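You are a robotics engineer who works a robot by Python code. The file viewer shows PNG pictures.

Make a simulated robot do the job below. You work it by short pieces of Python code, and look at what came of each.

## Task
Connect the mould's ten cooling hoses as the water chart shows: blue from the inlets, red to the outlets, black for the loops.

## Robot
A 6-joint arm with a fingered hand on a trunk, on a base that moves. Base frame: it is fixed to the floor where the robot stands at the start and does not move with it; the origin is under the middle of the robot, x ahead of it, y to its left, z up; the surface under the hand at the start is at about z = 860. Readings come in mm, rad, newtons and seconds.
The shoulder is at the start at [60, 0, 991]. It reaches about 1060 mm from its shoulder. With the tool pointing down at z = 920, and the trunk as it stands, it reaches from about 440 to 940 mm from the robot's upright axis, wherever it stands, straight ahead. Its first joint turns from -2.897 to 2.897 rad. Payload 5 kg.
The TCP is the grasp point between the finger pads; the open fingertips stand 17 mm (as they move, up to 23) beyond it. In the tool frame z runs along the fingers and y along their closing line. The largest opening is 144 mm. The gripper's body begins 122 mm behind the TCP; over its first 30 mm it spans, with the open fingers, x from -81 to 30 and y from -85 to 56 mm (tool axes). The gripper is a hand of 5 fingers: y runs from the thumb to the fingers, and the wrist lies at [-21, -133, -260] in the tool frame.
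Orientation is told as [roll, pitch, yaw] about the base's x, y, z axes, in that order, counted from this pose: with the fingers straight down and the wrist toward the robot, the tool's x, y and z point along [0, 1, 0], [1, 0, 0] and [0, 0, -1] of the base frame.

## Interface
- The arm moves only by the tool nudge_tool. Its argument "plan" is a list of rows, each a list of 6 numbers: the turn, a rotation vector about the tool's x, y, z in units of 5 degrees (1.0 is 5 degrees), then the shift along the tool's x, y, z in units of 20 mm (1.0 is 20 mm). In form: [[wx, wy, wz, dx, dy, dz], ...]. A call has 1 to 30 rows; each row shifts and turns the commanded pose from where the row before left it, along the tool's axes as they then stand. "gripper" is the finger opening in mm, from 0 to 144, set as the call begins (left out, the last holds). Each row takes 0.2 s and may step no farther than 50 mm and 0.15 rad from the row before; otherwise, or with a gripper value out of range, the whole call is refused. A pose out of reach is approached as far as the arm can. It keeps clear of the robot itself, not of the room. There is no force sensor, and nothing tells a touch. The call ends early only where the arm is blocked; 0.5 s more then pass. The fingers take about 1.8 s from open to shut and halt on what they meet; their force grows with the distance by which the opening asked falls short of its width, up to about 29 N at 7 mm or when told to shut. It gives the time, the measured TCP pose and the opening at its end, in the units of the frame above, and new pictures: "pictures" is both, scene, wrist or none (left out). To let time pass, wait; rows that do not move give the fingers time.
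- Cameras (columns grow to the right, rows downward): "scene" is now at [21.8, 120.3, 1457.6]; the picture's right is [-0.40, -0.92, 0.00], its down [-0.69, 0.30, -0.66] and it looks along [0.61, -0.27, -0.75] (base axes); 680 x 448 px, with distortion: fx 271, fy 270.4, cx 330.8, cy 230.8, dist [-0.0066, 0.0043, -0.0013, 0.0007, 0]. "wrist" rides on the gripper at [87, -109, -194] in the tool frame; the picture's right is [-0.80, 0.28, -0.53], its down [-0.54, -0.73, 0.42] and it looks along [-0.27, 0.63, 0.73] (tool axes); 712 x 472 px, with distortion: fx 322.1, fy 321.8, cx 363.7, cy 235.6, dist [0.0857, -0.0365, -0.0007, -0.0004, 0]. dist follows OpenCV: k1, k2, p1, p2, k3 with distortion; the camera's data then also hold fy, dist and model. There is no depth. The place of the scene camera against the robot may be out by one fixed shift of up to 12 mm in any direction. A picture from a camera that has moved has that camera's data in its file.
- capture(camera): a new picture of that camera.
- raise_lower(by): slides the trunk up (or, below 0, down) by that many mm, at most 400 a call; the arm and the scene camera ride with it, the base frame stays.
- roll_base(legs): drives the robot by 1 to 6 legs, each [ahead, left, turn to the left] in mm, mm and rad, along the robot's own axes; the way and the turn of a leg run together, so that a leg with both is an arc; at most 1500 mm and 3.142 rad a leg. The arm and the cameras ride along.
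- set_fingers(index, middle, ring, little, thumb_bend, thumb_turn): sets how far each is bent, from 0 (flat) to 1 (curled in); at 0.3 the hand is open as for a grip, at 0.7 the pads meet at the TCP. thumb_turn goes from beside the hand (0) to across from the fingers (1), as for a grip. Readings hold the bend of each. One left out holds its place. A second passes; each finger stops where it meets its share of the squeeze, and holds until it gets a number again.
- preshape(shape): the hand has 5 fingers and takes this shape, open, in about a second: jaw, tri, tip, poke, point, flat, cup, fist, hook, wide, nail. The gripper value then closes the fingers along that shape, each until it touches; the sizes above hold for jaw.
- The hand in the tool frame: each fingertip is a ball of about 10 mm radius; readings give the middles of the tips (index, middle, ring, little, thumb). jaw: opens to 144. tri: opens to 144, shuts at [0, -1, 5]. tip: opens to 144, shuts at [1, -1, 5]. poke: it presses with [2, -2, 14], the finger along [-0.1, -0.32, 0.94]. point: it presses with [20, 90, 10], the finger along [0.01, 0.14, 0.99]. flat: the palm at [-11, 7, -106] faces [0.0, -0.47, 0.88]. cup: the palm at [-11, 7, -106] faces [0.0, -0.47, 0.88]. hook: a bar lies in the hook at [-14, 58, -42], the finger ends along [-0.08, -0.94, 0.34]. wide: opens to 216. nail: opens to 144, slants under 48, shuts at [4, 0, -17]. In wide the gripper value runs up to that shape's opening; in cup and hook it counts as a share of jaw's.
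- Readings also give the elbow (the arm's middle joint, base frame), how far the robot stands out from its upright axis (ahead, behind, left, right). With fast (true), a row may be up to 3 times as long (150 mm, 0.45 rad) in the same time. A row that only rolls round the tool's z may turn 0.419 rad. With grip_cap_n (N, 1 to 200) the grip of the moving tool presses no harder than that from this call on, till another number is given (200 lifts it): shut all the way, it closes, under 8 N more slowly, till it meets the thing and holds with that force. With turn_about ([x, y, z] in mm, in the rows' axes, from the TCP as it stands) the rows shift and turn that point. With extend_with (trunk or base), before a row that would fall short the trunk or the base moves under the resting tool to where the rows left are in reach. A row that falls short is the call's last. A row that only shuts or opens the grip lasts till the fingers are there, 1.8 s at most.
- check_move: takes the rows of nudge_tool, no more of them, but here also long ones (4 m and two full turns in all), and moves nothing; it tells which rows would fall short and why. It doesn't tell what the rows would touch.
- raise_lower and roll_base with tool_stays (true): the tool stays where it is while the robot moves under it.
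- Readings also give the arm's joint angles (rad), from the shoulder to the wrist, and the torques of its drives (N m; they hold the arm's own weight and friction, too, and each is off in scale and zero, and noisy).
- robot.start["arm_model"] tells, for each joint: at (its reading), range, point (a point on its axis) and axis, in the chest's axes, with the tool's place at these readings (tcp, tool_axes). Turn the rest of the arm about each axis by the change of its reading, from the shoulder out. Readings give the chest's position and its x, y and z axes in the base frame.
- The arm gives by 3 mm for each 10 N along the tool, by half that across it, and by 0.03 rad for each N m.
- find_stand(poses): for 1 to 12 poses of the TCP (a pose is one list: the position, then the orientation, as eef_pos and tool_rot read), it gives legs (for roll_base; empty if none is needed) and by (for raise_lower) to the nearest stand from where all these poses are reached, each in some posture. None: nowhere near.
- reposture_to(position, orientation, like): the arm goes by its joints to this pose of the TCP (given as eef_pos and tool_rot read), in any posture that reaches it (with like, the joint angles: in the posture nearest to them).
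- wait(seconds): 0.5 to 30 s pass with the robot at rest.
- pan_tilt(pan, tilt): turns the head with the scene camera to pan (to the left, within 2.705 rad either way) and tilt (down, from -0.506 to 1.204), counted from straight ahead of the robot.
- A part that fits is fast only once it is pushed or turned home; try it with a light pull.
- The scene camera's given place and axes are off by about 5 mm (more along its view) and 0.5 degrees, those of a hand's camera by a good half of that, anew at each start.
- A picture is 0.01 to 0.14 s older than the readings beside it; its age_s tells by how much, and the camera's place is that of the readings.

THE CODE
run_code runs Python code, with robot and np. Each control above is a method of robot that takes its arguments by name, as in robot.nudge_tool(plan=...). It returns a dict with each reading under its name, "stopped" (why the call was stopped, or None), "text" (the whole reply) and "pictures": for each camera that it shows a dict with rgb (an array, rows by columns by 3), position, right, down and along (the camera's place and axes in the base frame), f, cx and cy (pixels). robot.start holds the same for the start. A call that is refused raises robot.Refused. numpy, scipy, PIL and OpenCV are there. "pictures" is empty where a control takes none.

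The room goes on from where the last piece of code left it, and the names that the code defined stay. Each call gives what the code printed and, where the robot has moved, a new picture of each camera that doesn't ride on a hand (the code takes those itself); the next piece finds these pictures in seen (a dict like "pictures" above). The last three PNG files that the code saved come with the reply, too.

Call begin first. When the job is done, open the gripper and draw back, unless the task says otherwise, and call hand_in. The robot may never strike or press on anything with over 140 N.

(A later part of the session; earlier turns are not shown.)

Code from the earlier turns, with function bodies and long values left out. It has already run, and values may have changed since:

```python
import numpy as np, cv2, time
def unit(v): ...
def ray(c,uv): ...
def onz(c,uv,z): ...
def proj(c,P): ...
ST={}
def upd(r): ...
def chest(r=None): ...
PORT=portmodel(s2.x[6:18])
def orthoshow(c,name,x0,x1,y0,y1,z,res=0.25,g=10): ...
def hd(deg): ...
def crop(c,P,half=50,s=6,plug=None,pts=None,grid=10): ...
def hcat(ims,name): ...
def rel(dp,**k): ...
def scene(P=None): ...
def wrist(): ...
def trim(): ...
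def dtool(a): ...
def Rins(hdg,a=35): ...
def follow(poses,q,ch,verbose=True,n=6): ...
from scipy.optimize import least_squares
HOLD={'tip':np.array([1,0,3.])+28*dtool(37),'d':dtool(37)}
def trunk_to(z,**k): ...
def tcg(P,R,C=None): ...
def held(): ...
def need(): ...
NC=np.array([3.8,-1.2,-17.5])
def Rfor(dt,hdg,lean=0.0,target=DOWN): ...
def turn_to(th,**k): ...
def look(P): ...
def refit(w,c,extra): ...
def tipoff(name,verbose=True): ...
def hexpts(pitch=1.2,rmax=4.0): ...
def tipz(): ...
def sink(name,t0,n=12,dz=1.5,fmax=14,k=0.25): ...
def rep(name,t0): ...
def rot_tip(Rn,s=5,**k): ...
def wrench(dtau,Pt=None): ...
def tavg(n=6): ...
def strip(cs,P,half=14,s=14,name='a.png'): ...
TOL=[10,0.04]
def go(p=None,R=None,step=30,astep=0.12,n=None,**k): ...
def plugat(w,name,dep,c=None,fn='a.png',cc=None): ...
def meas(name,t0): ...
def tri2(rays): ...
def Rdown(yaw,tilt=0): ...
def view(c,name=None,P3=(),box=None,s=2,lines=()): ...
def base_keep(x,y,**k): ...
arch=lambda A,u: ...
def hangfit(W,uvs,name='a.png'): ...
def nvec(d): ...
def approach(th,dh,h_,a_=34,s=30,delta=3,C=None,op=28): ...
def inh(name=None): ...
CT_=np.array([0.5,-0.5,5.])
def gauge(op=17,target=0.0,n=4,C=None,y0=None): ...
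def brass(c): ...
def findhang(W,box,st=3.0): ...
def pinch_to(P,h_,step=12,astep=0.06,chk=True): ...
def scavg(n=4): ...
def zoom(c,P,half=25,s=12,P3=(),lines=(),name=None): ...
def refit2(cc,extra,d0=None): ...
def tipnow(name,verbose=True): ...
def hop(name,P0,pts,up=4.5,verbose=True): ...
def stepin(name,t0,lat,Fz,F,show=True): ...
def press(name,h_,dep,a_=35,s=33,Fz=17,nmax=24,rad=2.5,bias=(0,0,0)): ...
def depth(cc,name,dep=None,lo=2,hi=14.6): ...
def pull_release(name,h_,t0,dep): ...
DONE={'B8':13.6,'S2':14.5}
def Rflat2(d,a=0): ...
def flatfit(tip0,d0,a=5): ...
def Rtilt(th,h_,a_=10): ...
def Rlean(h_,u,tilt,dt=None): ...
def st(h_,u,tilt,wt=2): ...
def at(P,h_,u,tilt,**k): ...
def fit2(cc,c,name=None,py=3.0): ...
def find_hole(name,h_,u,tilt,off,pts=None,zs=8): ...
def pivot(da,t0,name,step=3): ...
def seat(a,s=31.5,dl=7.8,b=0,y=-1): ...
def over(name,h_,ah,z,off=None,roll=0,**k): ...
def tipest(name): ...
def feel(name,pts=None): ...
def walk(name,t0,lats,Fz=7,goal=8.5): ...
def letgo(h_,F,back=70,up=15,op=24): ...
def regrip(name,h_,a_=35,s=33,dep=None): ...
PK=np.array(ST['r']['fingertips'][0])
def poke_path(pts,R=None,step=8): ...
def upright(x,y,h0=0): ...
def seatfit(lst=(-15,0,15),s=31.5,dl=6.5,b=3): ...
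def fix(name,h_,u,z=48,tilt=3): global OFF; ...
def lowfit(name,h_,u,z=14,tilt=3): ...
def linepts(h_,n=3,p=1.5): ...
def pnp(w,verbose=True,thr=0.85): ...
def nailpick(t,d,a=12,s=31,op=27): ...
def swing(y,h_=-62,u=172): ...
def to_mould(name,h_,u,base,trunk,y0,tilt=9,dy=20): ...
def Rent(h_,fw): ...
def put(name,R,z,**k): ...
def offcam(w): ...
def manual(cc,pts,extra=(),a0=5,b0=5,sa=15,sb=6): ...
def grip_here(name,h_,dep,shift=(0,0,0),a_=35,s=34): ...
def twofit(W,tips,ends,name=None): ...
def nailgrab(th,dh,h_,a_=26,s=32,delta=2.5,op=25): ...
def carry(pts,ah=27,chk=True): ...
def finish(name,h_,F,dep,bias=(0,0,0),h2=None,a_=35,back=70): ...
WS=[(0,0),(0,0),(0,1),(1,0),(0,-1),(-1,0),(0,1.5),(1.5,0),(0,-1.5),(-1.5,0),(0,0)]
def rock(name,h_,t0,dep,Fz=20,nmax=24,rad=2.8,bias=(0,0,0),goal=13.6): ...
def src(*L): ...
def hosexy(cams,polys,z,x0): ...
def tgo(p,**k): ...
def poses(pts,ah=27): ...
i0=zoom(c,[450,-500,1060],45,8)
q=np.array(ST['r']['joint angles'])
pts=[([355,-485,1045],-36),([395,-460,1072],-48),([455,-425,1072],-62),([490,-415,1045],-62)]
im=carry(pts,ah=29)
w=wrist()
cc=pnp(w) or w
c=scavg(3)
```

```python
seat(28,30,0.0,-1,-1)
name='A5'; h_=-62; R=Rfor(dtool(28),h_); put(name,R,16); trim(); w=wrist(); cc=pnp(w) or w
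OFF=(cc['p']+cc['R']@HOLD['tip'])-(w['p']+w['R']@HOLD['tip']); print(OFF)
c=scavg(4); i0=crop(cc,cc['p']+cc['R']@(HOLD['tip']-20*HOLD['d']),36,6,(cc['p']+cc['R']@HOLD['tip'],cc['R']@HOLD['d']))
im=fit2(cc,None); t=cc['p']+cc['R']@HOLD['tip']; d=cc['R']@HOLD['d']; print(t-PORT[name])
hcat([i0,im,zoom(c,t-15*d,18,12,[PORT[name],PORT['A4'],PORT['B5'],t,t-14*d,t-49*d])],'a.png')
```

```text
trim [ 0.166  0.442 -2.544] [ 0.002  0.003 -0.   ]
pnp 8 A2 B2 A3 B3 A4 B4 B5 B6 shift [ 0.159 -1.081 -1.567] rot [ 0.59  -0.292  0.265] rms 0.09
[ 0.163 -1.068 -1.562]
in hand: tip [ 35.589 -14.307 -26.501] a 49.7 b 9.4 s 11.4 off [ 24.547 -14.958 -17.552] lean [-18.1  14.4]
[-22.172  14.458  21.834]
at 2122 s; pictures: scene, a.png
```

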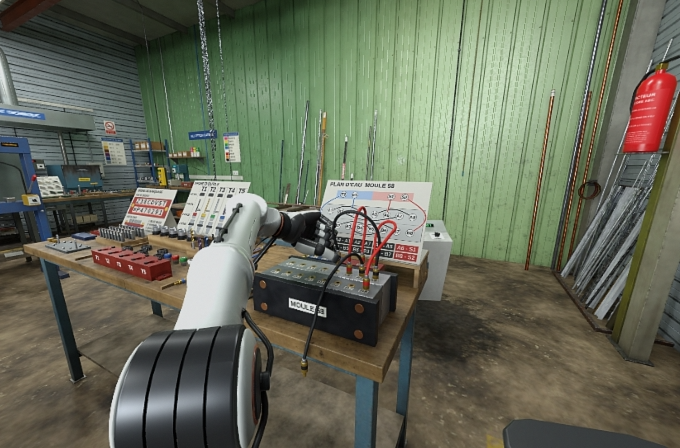

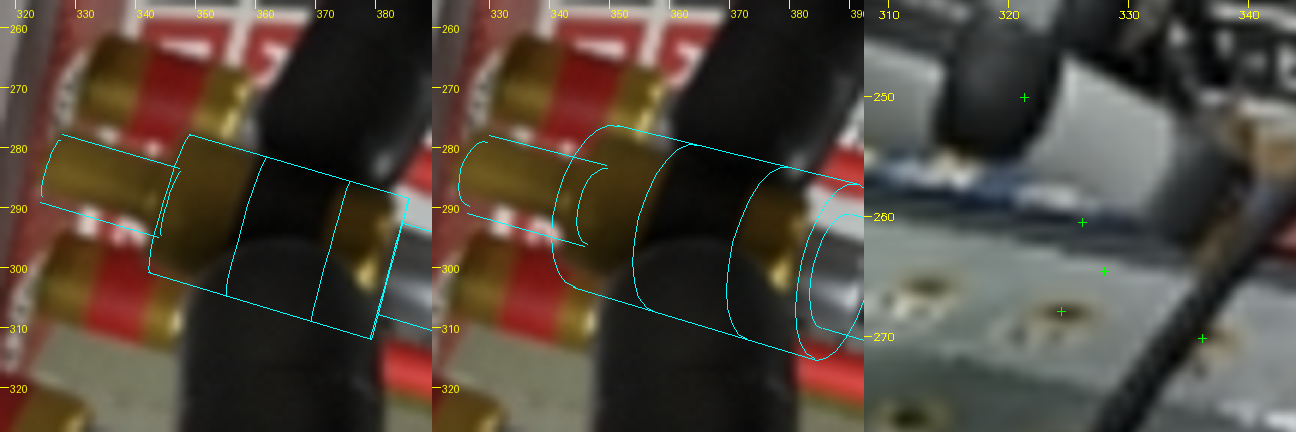

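```python
seat(28,30,0.0,-1,-1); t=cc['p']+cc['R']@HOLD['tip']; d=cc['R']@HOLD['d']; print(t-PORT[name],d)
hcat([crop(cc,t-20*d,36,8,(t,d)),zoom(c,t-15*d,18,16,[PORT[name],PORT['A4'],PORT['B5'],t,t-14*d,t-49*d,t-80*d])],'a.png')
print(proj(cc,t),proj(cc,t-14.2*d))
```

```text
[-0.133  0.249 15.769] [-0.015 -0.014 -1.   ]
[326.096 283.557] [345.947 289.391]
at 2122 s; pictures: a.png
```

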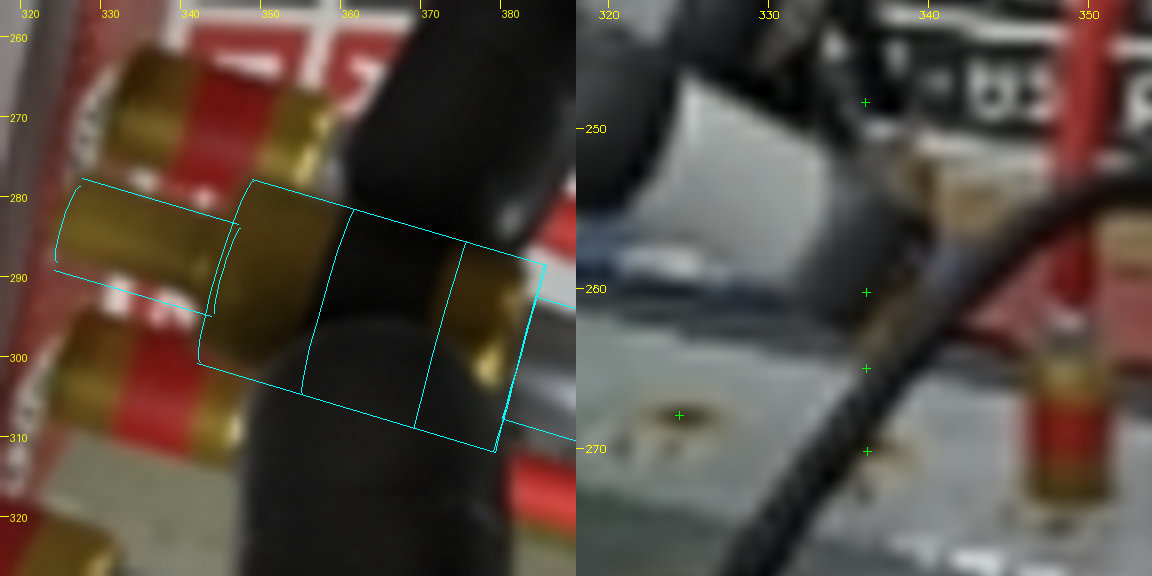

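```python
def manual2(cc,pts,extra=(),a0=27,b0=0,sa=4,sb=3,dl0=2.5,sdl=1.5):
    def mk(x):
        d=unit(dtool(x[0])+[0,np.tan(np.radians(x[1])),0]); return NC+x[2]*d+x[3]*nvec(d)+[0,x[4]+1.2,0],d
    def f(x):
        tt,dt=mk(x); t=cc['p']+cc['R']@tt; d=cc['R']@dt
        return np.r_[np.concatenate([(proj(cc,t-s*d)-uv)/0.4 for s,uv in pts]),[(proj(k,t-s*d)[0]-u)/0.3 for k,s,u in extra],(x[0]-a0)/sa,(x[1]-b0)/sb,(x[3]-dl0)/sdl,(x[4]+0.5)/1.0]
    x=least_squares(f,[a0,b0,31,dl0,0]).x; HOLD['tip'],HOLD['d']=mk(x); print('a,b,s,delta,y',x.round(1))
    return cc['p']+cc['R']@HOLD['tip'],cc['R']@HOLD['d']
t,d=manual2(cc,[(0,(326.1,283.6)),(14.2,(345.6,289.5))],[(c,8,336.7),(c,47,337.2)]); print(t-PORT[name],d)
R=Rfor(HOLD['d'],h_); put(name,R,9)
t0=feel(name,linepts(h_))
F,cc=walk(name,t0,WS,goal=7.8)
```

```text
a,b,s,delta,y [26.4 -0.7 30.3  2.5 -0.2]
[ 1.45  -0.747 15.387] [-0.025  0.013 -1.   ]
touch [-0.2  0.6  4.8] [-1.  -0.4 -5. ]
[0 0] F [0.2 1.2 4.6] tip [-0.9 -0.4 -4.1] sep 29.9
[0 0] F [0.3 0.6 6.5] tip [-0.6 -1.1 -6.2] sep 30.3
[0 1] F [0.4 0.1 4.3] tip [-0.7  0.  -7.7] sep 30.3
[1 0] F [0.8 1.6 3.9] tip [ 0.3  0.2 -8.4] sep 30.3
at 2129 s; pictures: scene
```

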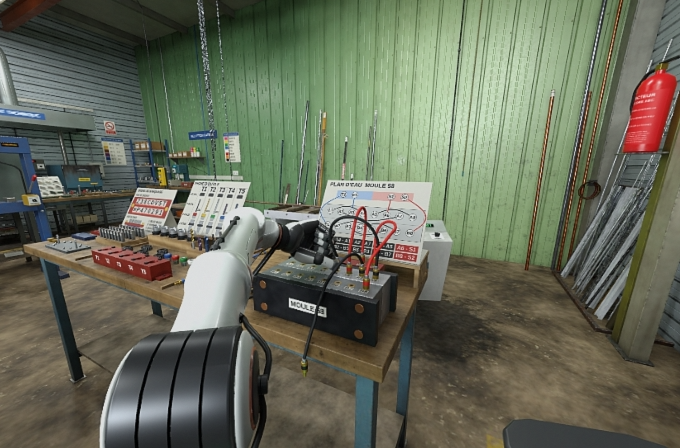

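```python
cc,e=tipest(name); dep,t,d=depth(cc,name,7); print(e,dep,d)
c=scavg(3); hcat([crop(cc,t-22*d,40,7,(t,d)),crop(cc,t-22*d,40,7),zoom(c,t-15*d,18,12)],'a.png')
```

```text
[ 0.256  0.204 -8.392] 6.527058699416898 [ 0.004  0.    -1.   ]
at 2129 s; pictures: a.png
```

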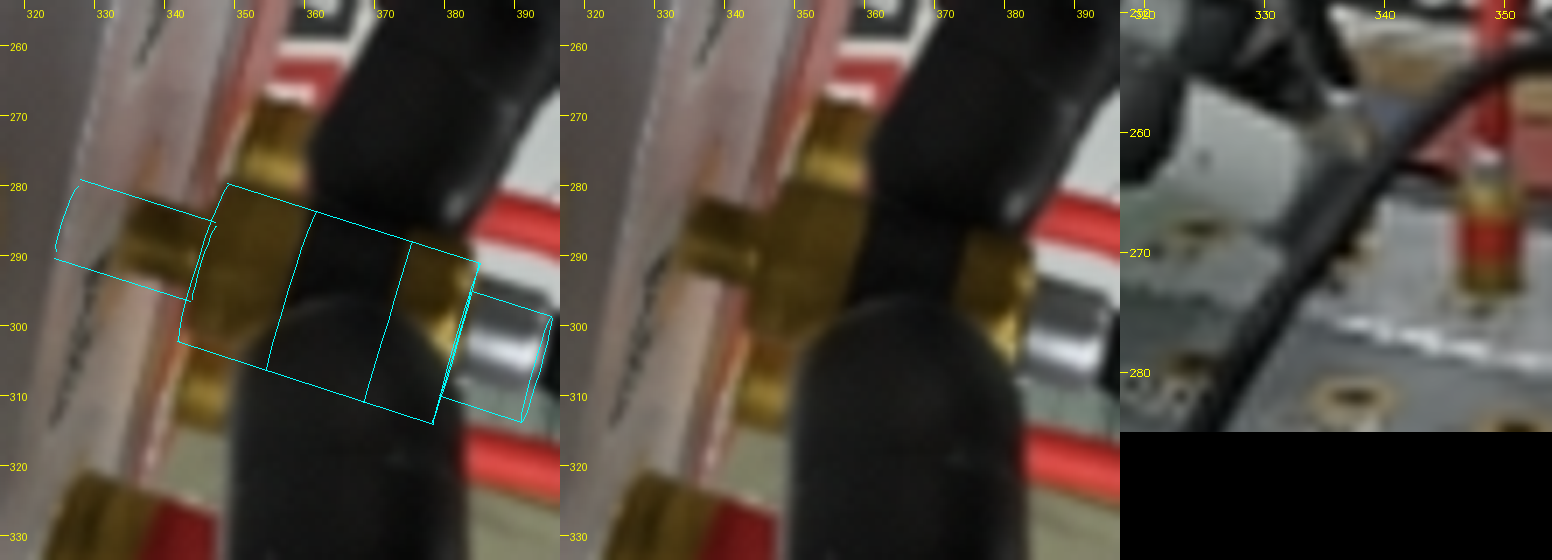

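```python
HOLD['tip']=cc['R'].T@(t-cc['p']); HOLD['d']=cc['R'].T@d
F,cc=walk(name,t0,WS[:8],Fz=8,goal=8.0); dep,t,d=depth(cc,name,7); print(dep)
def finish2(name,h_,F,dep,bias=None,shift=None,h2=None,a_=35,back=70,s=35):
    h2=h_ if h2 is None else h2; P=PORT[name]; R=Rins(h2,a_)
    bias=3.8*hd(h2-90)+hd(h2+180) if bias is None else bias; shift=1.2*hd(h2) if shift is None else shift
    letgo(h_,F,back=back); upd(robot.preshape(shape='tip')); go(gripper=26)
    go(tcg(P+[0,0,40]-hd(h2)*26,R,CT_),R,step=12,astep=0.06); w=wrist(); cc=pnp(w,False) or w
    dep,t,d=depth(cc,name,dep); print('stands: depth %.1f lean'%dep,np.degrees(-d[:2]).round(1)); i1=crop(cc,t-22*d,32,6,(t,d))
    t0,i0=grip_here(name,h2,dep,shift=shift,a_=a_,s=s)
    dep,ims=rock(name,h2,t0,dep,bias=bias,nmax=30)
    if dep>13.6: ims.append(pull_release(name,h2,t0,dep)); DONE[name]=dep
    hcat([i1,i0]+ims,'a.png'); return t0,dep
t0,dep=finish2(name,h_,F,dep)
```

```text
[0 0] F [0.7 0.6 5.9] tip [-0.6 -0.7 -8.4] sep 30.3
6.807934599190162
stands: depth 7.3 lean [-0.   1.5]
trim [ 2.09  -0.757 -1.211] [-0.004  0.004 -0.002]
A5 [4 1 4] 7.9/7.2 d-1.7 | [ 4  1 10] 7.9/7.7 d-1.7 | [ 4 -3 14] 8.1/8.1 d-1.1 | [ 4  1 18] 8.3/9.3 d-1.3 | [ 0 -1 17] 8.2/10.5 d-1.6 | [ 5  1 17] 9.4/12.4 d-1.5 | [ 4  4 19] 9.7/13.1 d-2.7 | [ 5 -1 19] 9.8/13.2 d-2.8 | [ 8  2 19] 10.1/13.3 d-2.6 | [ 4  1 19] 10.1/13.4 d-2.5 | [ 6 -4 20] 10.2/13.5 d-2.3 | [ 6  1 19] 10.3/13.6 d-2.2 | [-2 -2 18] 10.1/13.7 d-2.5 | [ 6  0 21] 10.1/13.7 d-2.5 | [ 0  3 17] 10.1/14.4 d-2.6 | [ 5  0 19] 10.2/14.9 d-2.4 | [ 8  2 19] 10.4/15.2 d-2.0 | [ 2  0 19] 10.4/15.4 d-2.1 | [ 4 -5 20] 10.4/15.6 d-1.9 | [ 5  1 19] 10.4/16.1 d-1.7 | [-2 -2 20] 10.3/16.2 d-2.0 | [ 4  0 20] 10.2/16.4 d-2.1 | [ 0  3 20] 10.3/16.5 d-2.5 | [ 4 -1 19] 10.3/16.6 d-2.2 | [ 8  3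 21] 10.5/16.8 d-2.0 | [ 2 -2 20] 10.7/16.9 d-1.9 | [ 4 -6 19] 10.6/17.0 d-1.7 | [ 3  0 19] 10.5/17.0 d-1.8 | [-3 -5 20] 10.5/17.2 d-2.1 | [ 2  0 21] 10.5/17.3 d-2.2
at 2158 s; pictures: scene, a.png
```

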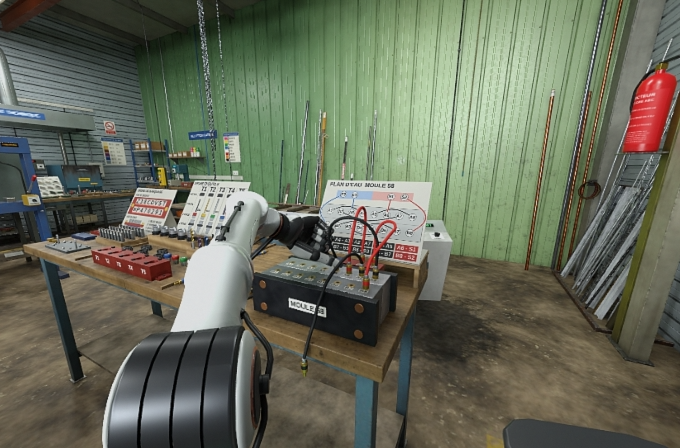

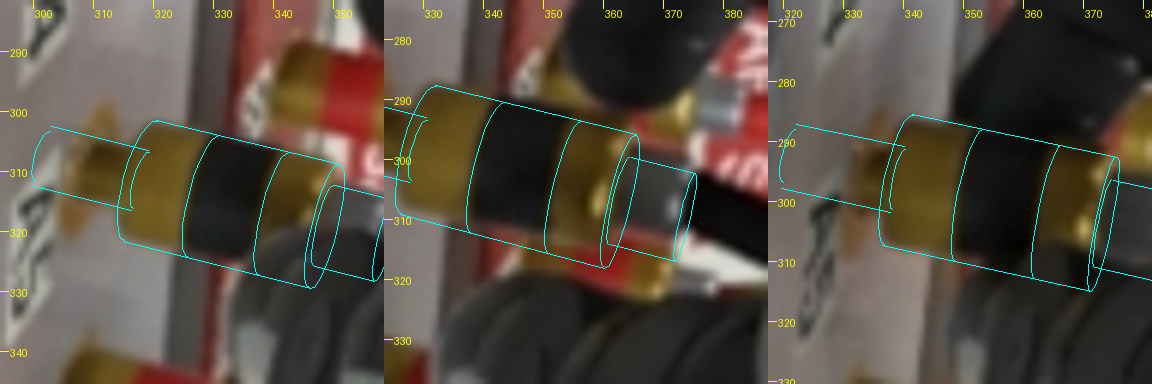

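```python
def again(name,h_,dep,bias,shift,s=35,a_=35,nmax=20,Fz=20,rad=2.8,t0=None):
    go(gripper=26); TOL[:]=[10,0.04]; rel([0,0,5],step=4)
    t0,i0=grip_here(name,h_,dep,shift=shift,a_=a_,s=s)
    dep,ims=rock(name,h_,t0,dep,bias=bias,nmax=nmax,Fz=Fz,rad=rad)
    if dep>13.6: ims.append(pull_release(name,h_,t0,dep)); DONE[name]=dep
    hcat([i0]+ims,'a.png'); return t0,dep
t0,dep=again(name,h_,dep,bias=5.5*hd(h_-90)+1.0*hd(h_),shift=0.0*hd(h_))
```

```text
trim [-0.701  0.729 -0.391] [ 0.001 -0.002  0.002]
A5 [8 4 6] 11.2/10.6 d-0.8 | [7 3 9] 11.3/10.7 d-0.8 | [10  0 14] 11.3/11.3 d-0.1 | [ 7  4 15] 13.3/14.0 d-0.4 | [ 1  2 16] 14.6/15.9 d-0.6 | [ 7  3 18] 14.4/16.5 d-0.8 | [ 4  7 18] 14.4/17.1 d-1.2
pull [ 3.5  2.4 -7. ] depth 14.5
A5 free: depth 14.4
at 2172 s; pictures: scene, a.png
```

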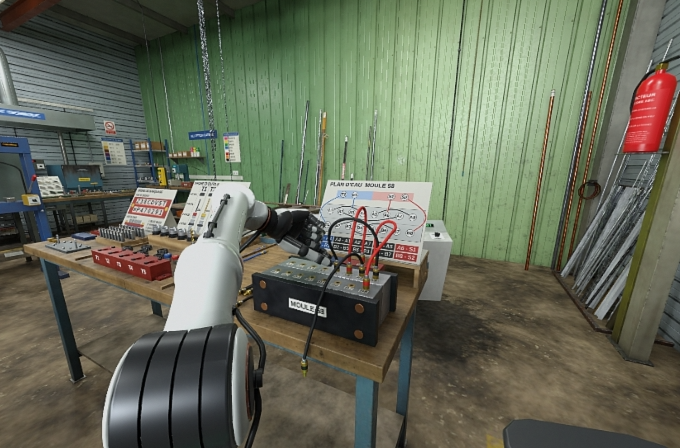

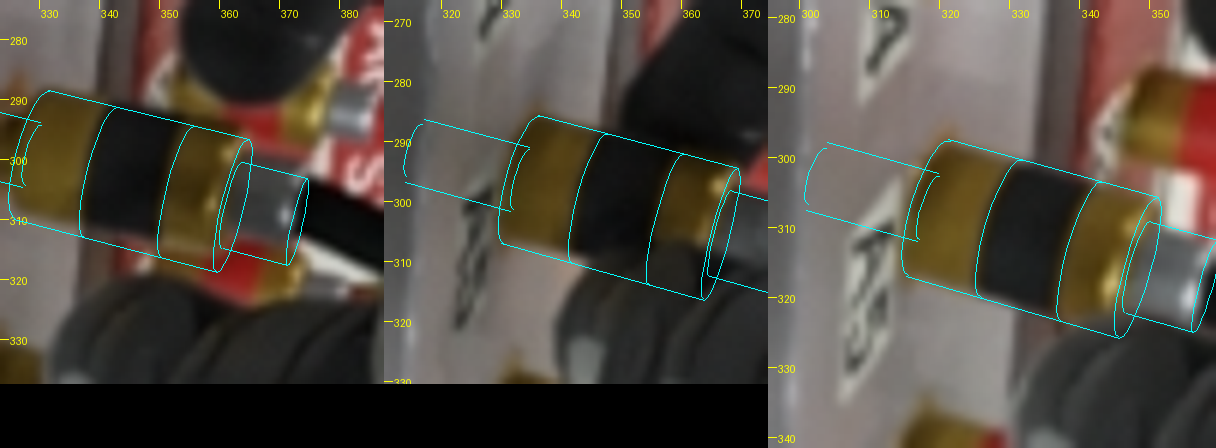

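```python
BIAS=lambda h_:5.5*hd(h_-90)+1.0*hd(h_)
def retreat(h_):
    rel(-45*hd(h_)+[0,0,15],step=10); rel(-20*hd(h_)+[-20,0,70],step=15)
retreat(h_); print(ST['p'])
trunk_to(850); print(ST['p'])
base_keep(-140,-290); print(ST['p'],ST['r']['robot x, y, heading'],ST['r']['joint angles'])
q=np.array(ST['r']['joint angles'])
follow([([430,-60,1150],Rins(-20,45)),([400,-110,1050],Rdown(10,15))],q,chest());
```

```text
[ 426.8 -338.5 1091.1]
[ 426.7 -337.9 1205.1]
[ 405.4   50.4 1205.4] [-140.2, -290.4, 1.85] [1.002, 0.408, 0.0, 0.717, -1.529, 1.77, -0.717]
[ 430  -60 1150] [ 1.58 -0.08  1.4  -0.06  1.03 -1.56] sv 0.34 lim 0.92 err 0.000 elbow [-147. -229. 1207.] wr [ 226. -127. 1349.]
[ 400 -110 1050] [ 1.67 -0.21  1.72 -0.23  0.84 -0.21] sv 0.39 lim 0.84 err 0.000 elbow [-190. -238. 1205.] wr [ 211. -165. 1267.]
at 2180 s; pictures: scene
```

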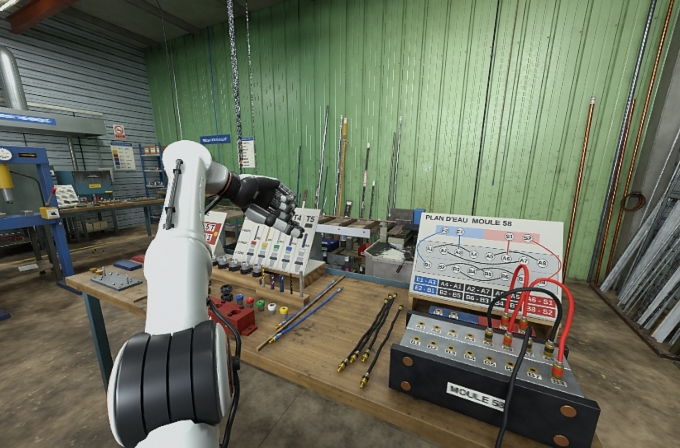

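```python
c=scene(np.array([470,-60,870.])); c=scavg(3); orthoshow(c,'b.png',290,830,-260,240,869,0.6,50)
go([430,-60,1150],Rins(-20,45),step=25,astep=0.1); go([400,-110,1050],Rdown(10,15),step=25,astep=0.1); upd(robot.preshape(shape='poke')); w=wrist()
orthoshow(w,'a.png',290,520,-240,0,869,0.3,20)
```

```text
at 2188 s; pictures: scene, b.png, a.png
```

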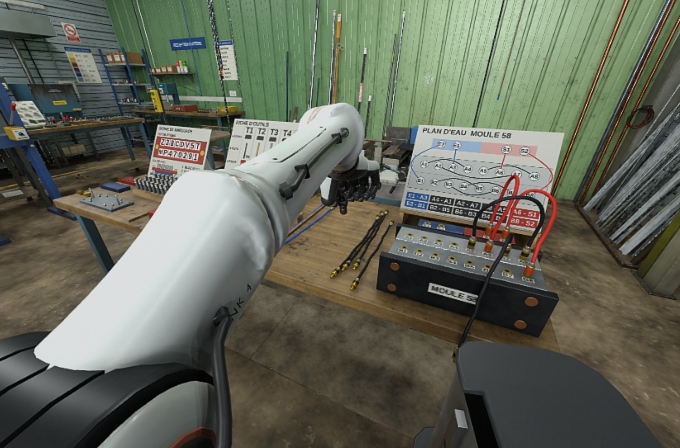

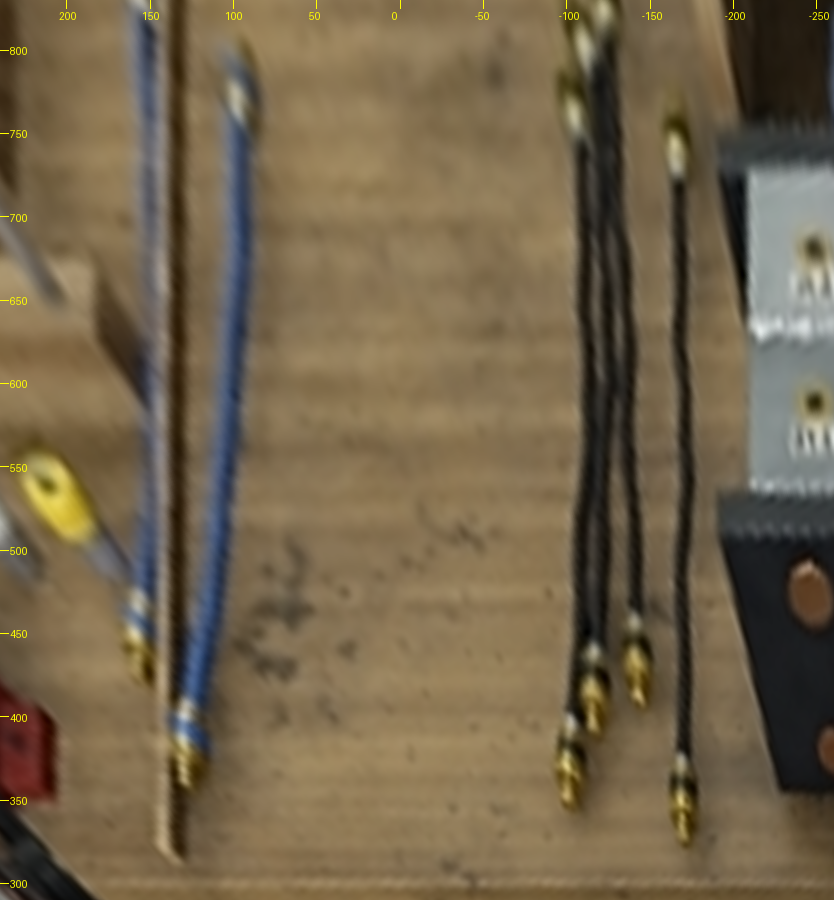

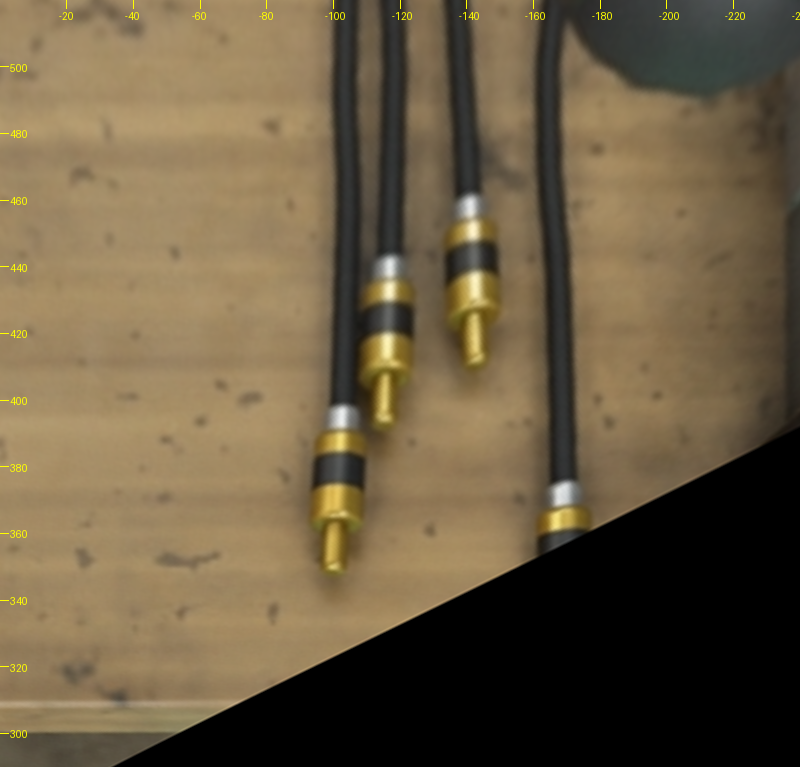

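```python
RP=Rdown(90,0)
go(np.array([372,-128,930])-RP@PK,RP,step=25,astep=0.1); trim()
poke_path([(372,-128,885),(372,-128,874.5)],step=8); poke_path([(374,-72,874.5)],step=6); poke_path([(374,-80,876),(374,-80,930)],step=12)
go([400,-70,1050],Rdown(10,15),step=25,astep=0.1); upd(robot.preshape(shape='nail')); go(gripper=30); w=wrist()
orthoshow(w,'a.png',290,520,-200,40,869,0.3,20)
```

```text
trim [-0.005 -1.656  0.365] [0.004 0.003 0.001]
at 2207 s; pictures: scene, a.png
```

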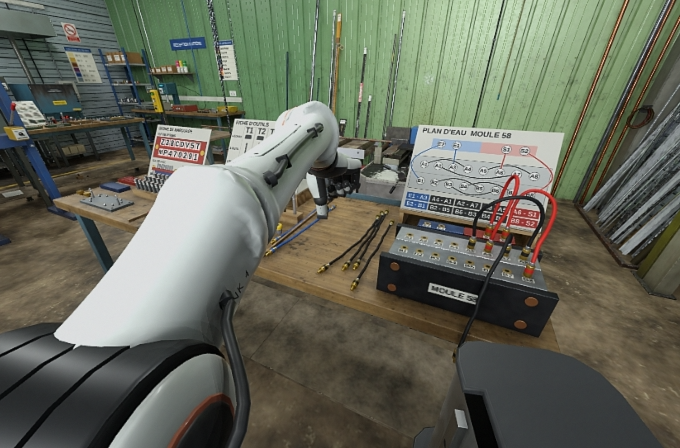

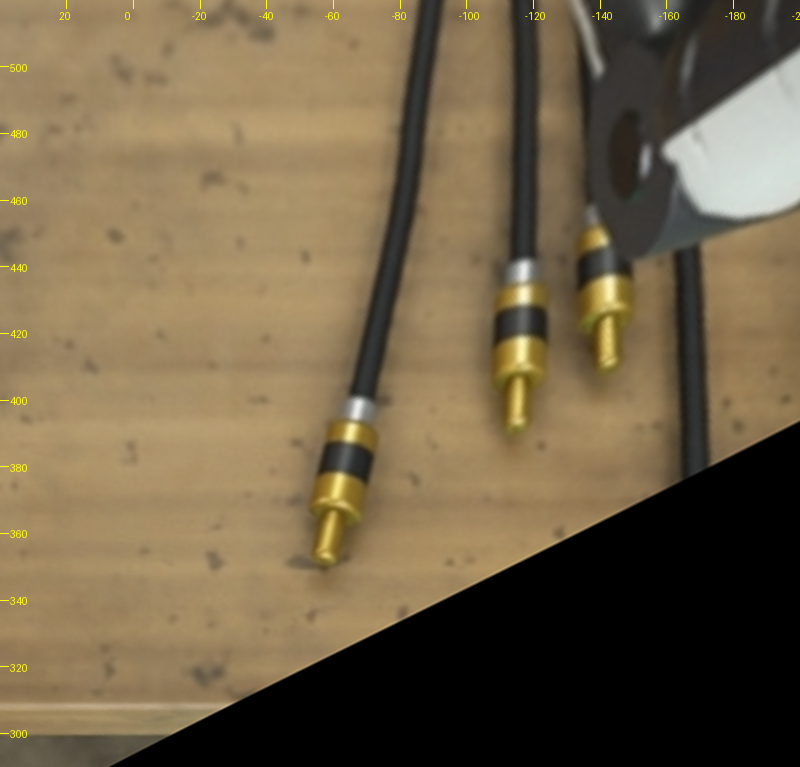

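```python
t,d=flatfit([351,-57.5],[-0.975,0.22,0],8); print(t,d)
im=nailpick(t,d); print(ST['r']['joint angles'])
```

```text
fit tip [351.949 -55.416 868.995] d [-0.972  0.237  0.   ] rms 0.43 sd [0.102 0.171 0.071 0.012 0.002]
[351.949 -55.416 868.995] [-0.972  0.237  0.   ]
trim [-1.258 -0.389 -0.456] [-0.006 -0.001  0.004]
stop z 850.5923525620509 F [-1.548 -2.44   5.665] lag [1.326 0.047 2.942] tips [390.132 -38.46  870.232 378.984 -84.638 871.688]
sep 31.8
a 10.4 b -3.3 s 30.6 delta 3.5 sep 29.5 tips [  5.2  13.1 -16.1   2.3 -16.4 -18.1]
[1.81, 0.391, 0.0, 1.377, 0.175, 1.689, -1.855]
at 2222 s; pictures: scene, a.png, b.png
```

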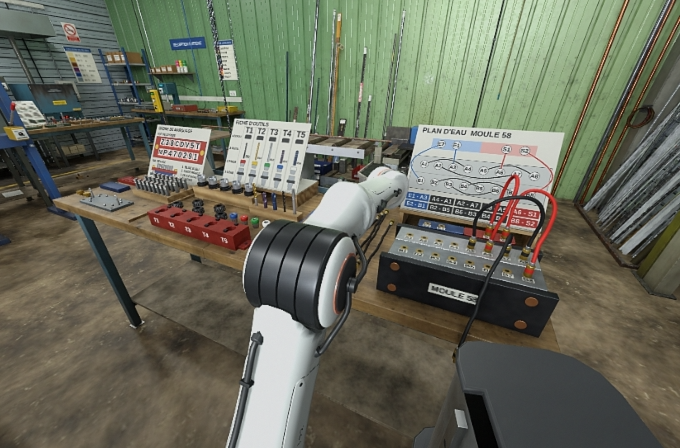

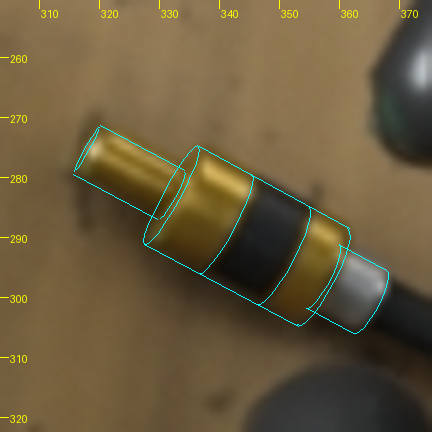

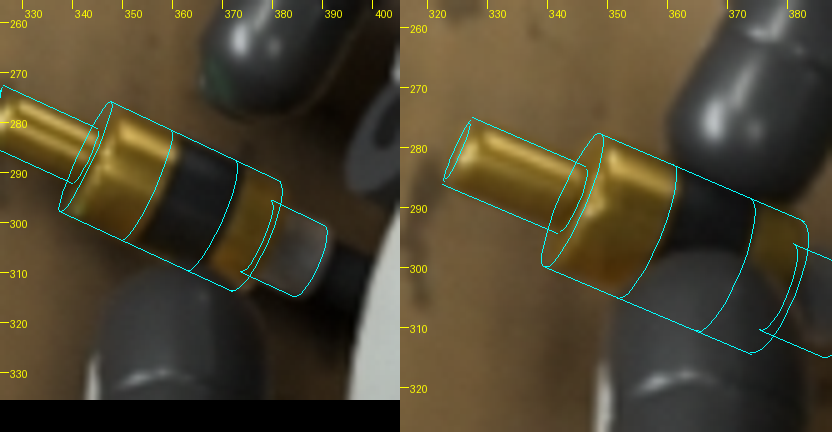

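```python
upright(385,-55,-13); swing(-55); print(ST['r']['joint angles'],held())
```

```text
in hand: tip [34.634  0.615 -6.831] a 12.2 b 2.2 s 32.4 off [-0.846  0.549  3.802] lean [-1.2 -2.4]
in hand: tip [ 35.273   3.798 -10.386] a 1.3 b 7.3 s 32.0 off [-0.268  0.919  6.368] lean [-12.7 -13.8]
in hand: tip [34.517  2.162 -8.948] a 4.1 b 5.0 s 31.4 off [-0.512  0.644  6.291] lean [-7.9  4.6]
[1.08, 0.098, 0.0, 1.522, -2.058, 1.44, -0.379] 28.3
at 2248 s; pictures: scene, a.png
```

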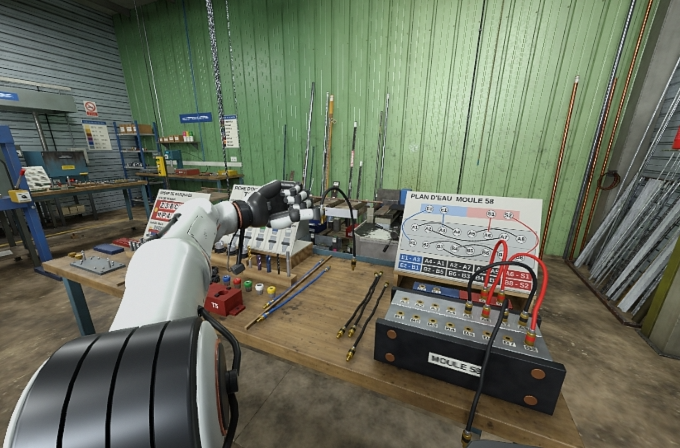

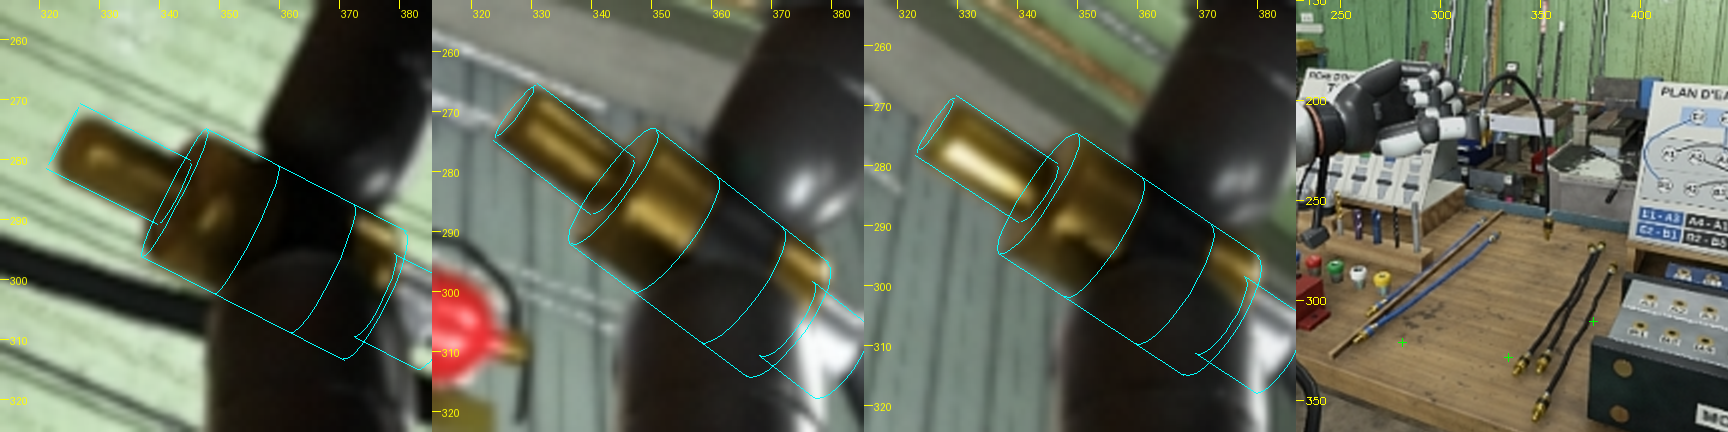

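```python
c=scene(); P=np.array([430,-55,1175.])
def hangdir(c,uv,P):
    o=c['position']; r=ray(c,uv)
    for z in (P[2]-150,P[2]-180,P[2]-210): Q=onz(c,uv,z); print(z,Q.round(),'r %.0f az %.0f'%(np.linalg.norm((Q-P)[:2]),np.degrees(np.arctan2(*(Q-P)[1::-1]))))
hangdir(c,(354,270),P)
ims=[]
for u,tl in ((-90,16),(-135,16),(-175,14)):
    at(P,-62,u,tl); upd(robot.wait(seconds=2)); c=scene(); ims.append(zoom(c,P+[0,-40,-90],108,2,[P+165*hd(k)+[0,0,-200] for k in (-55,-100,-145,-190)]))
w,im=seatfit(np.arange(-24,25,4)); hcat(ims+[im],'a.png')
```

```text
1025.0 [ 499. -122. 1025.] r 96 az -44
995.0 [ 559. -102.  995.] r 137 az -20
965.0 [618. -81. 965.] r 190 az -8
in hand: tip [ 35.656   1.023 -13.714] a -11.0 b 0.2 s 30.6 off [1.864 2.138 9.617] lean [ -2.4 -12.4]
at 2264 s; pictures: scene, a.png
```

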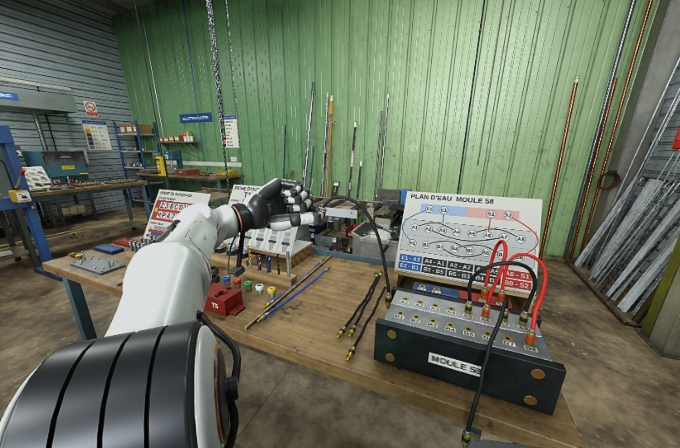

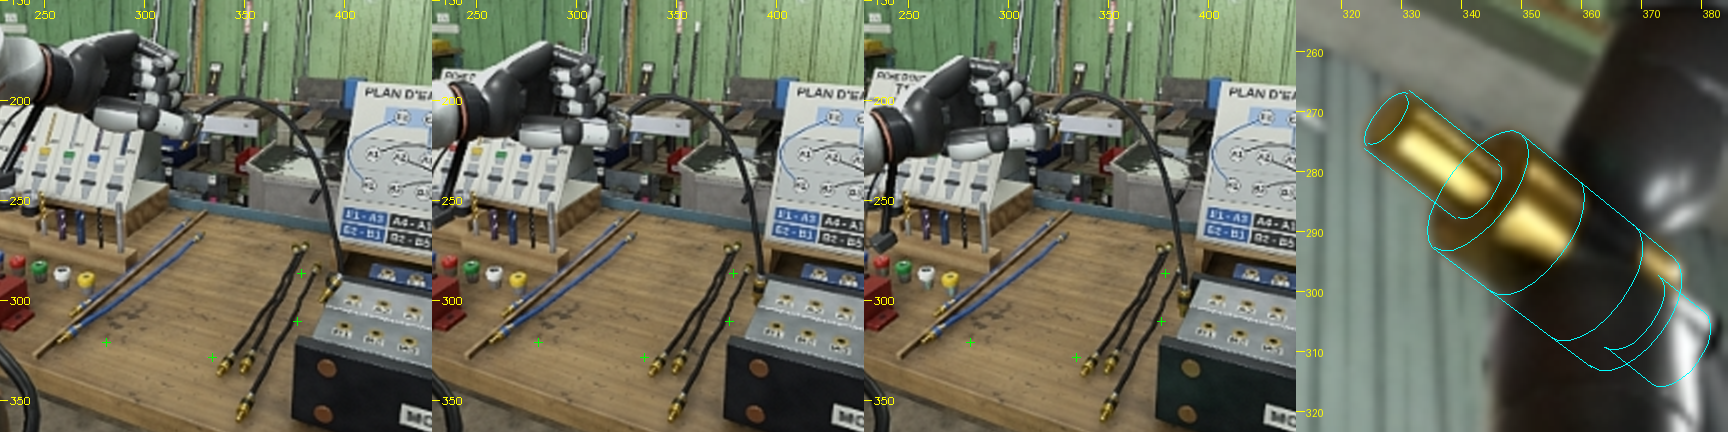

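```python
P=np.array([430,-45,1225.]); ims=[]
for u,tl in ((-150,10),(-175,14),(165,12)):
    at(P,-62,u,tl); upd(robot.wait(seconds=2.5)); c=scene(); ims.append(zoom(c,P+[0,-40,-90],108,2,[P+165*hd(k)+[0,0,-200] for k in (-55,-100,-145,-190)]))
    w,im=seatfit(np.arange(-24,25,4))
hcat(ims+[im],'a.png'); print(held(),ST['r']['joint angles'])
```

```text
in hand: tip [ 36.676   0.838 -14.629] a -9.5 b 1.1 s 32.0 off [1.345 1.426 8.169] lean [-10.1  -4.3]
in hand: tip [ 36.845   1.869 -13.379] a -8.0 b 2.1 s 32.2 off [1.145 1.889 8.618] lean [-15.1  -0.4]
in hand: tip [ 45.755   1.099 -28.235] a -4.1 b 1.9 s 42.7 off [-0.584  0.9   -7.65 ] lean [-12.8   6.2]
14.4 [1.068, 0.127, 0.0, 1.531, -2.346, 1.515, -0.325]
at 2276 s; pictures: scene, a.png
```

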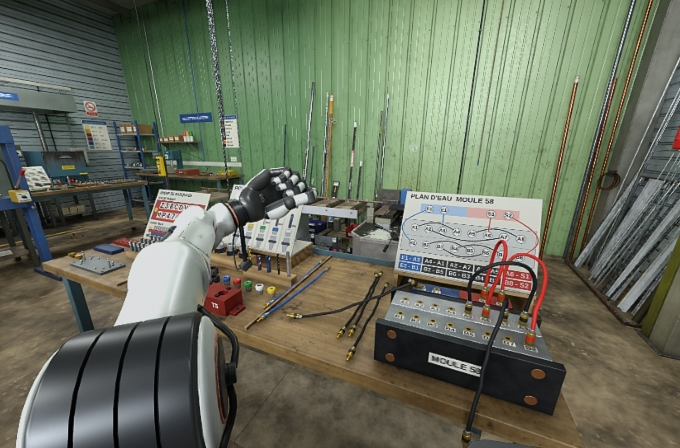

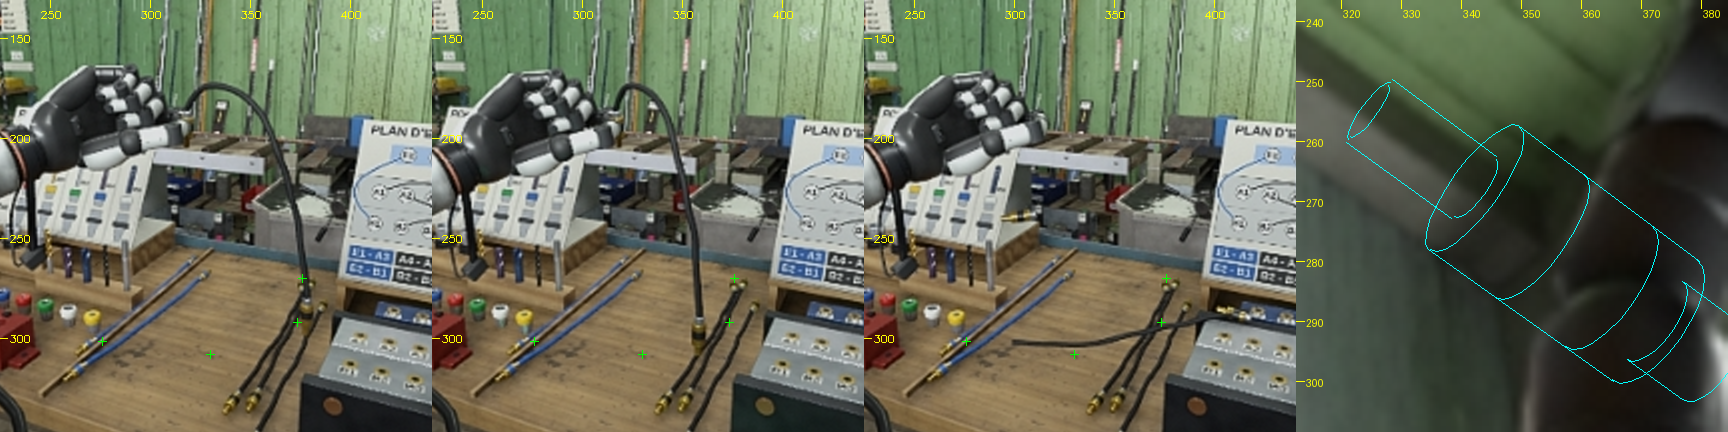

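```python
go(gripper=30); c=scene(np.array([520,-100,880.])); c=scavg(3); zoom(c,[520,-100,880],90,5,name='a.png')
go([430,-60,1150],Rins(-20,45),step=25,astep=0.1); go([520,-70,1100],Rdown(10,15),step=25,astep=0.1); w=wrist(); view(w,'b.png',s=1.5)
orthoshow(c,'c.png',290,830,-300,200,869,0.6,50)
```

```text
at 2285 s; pictures: scene, a.png, b.png, c.png
```

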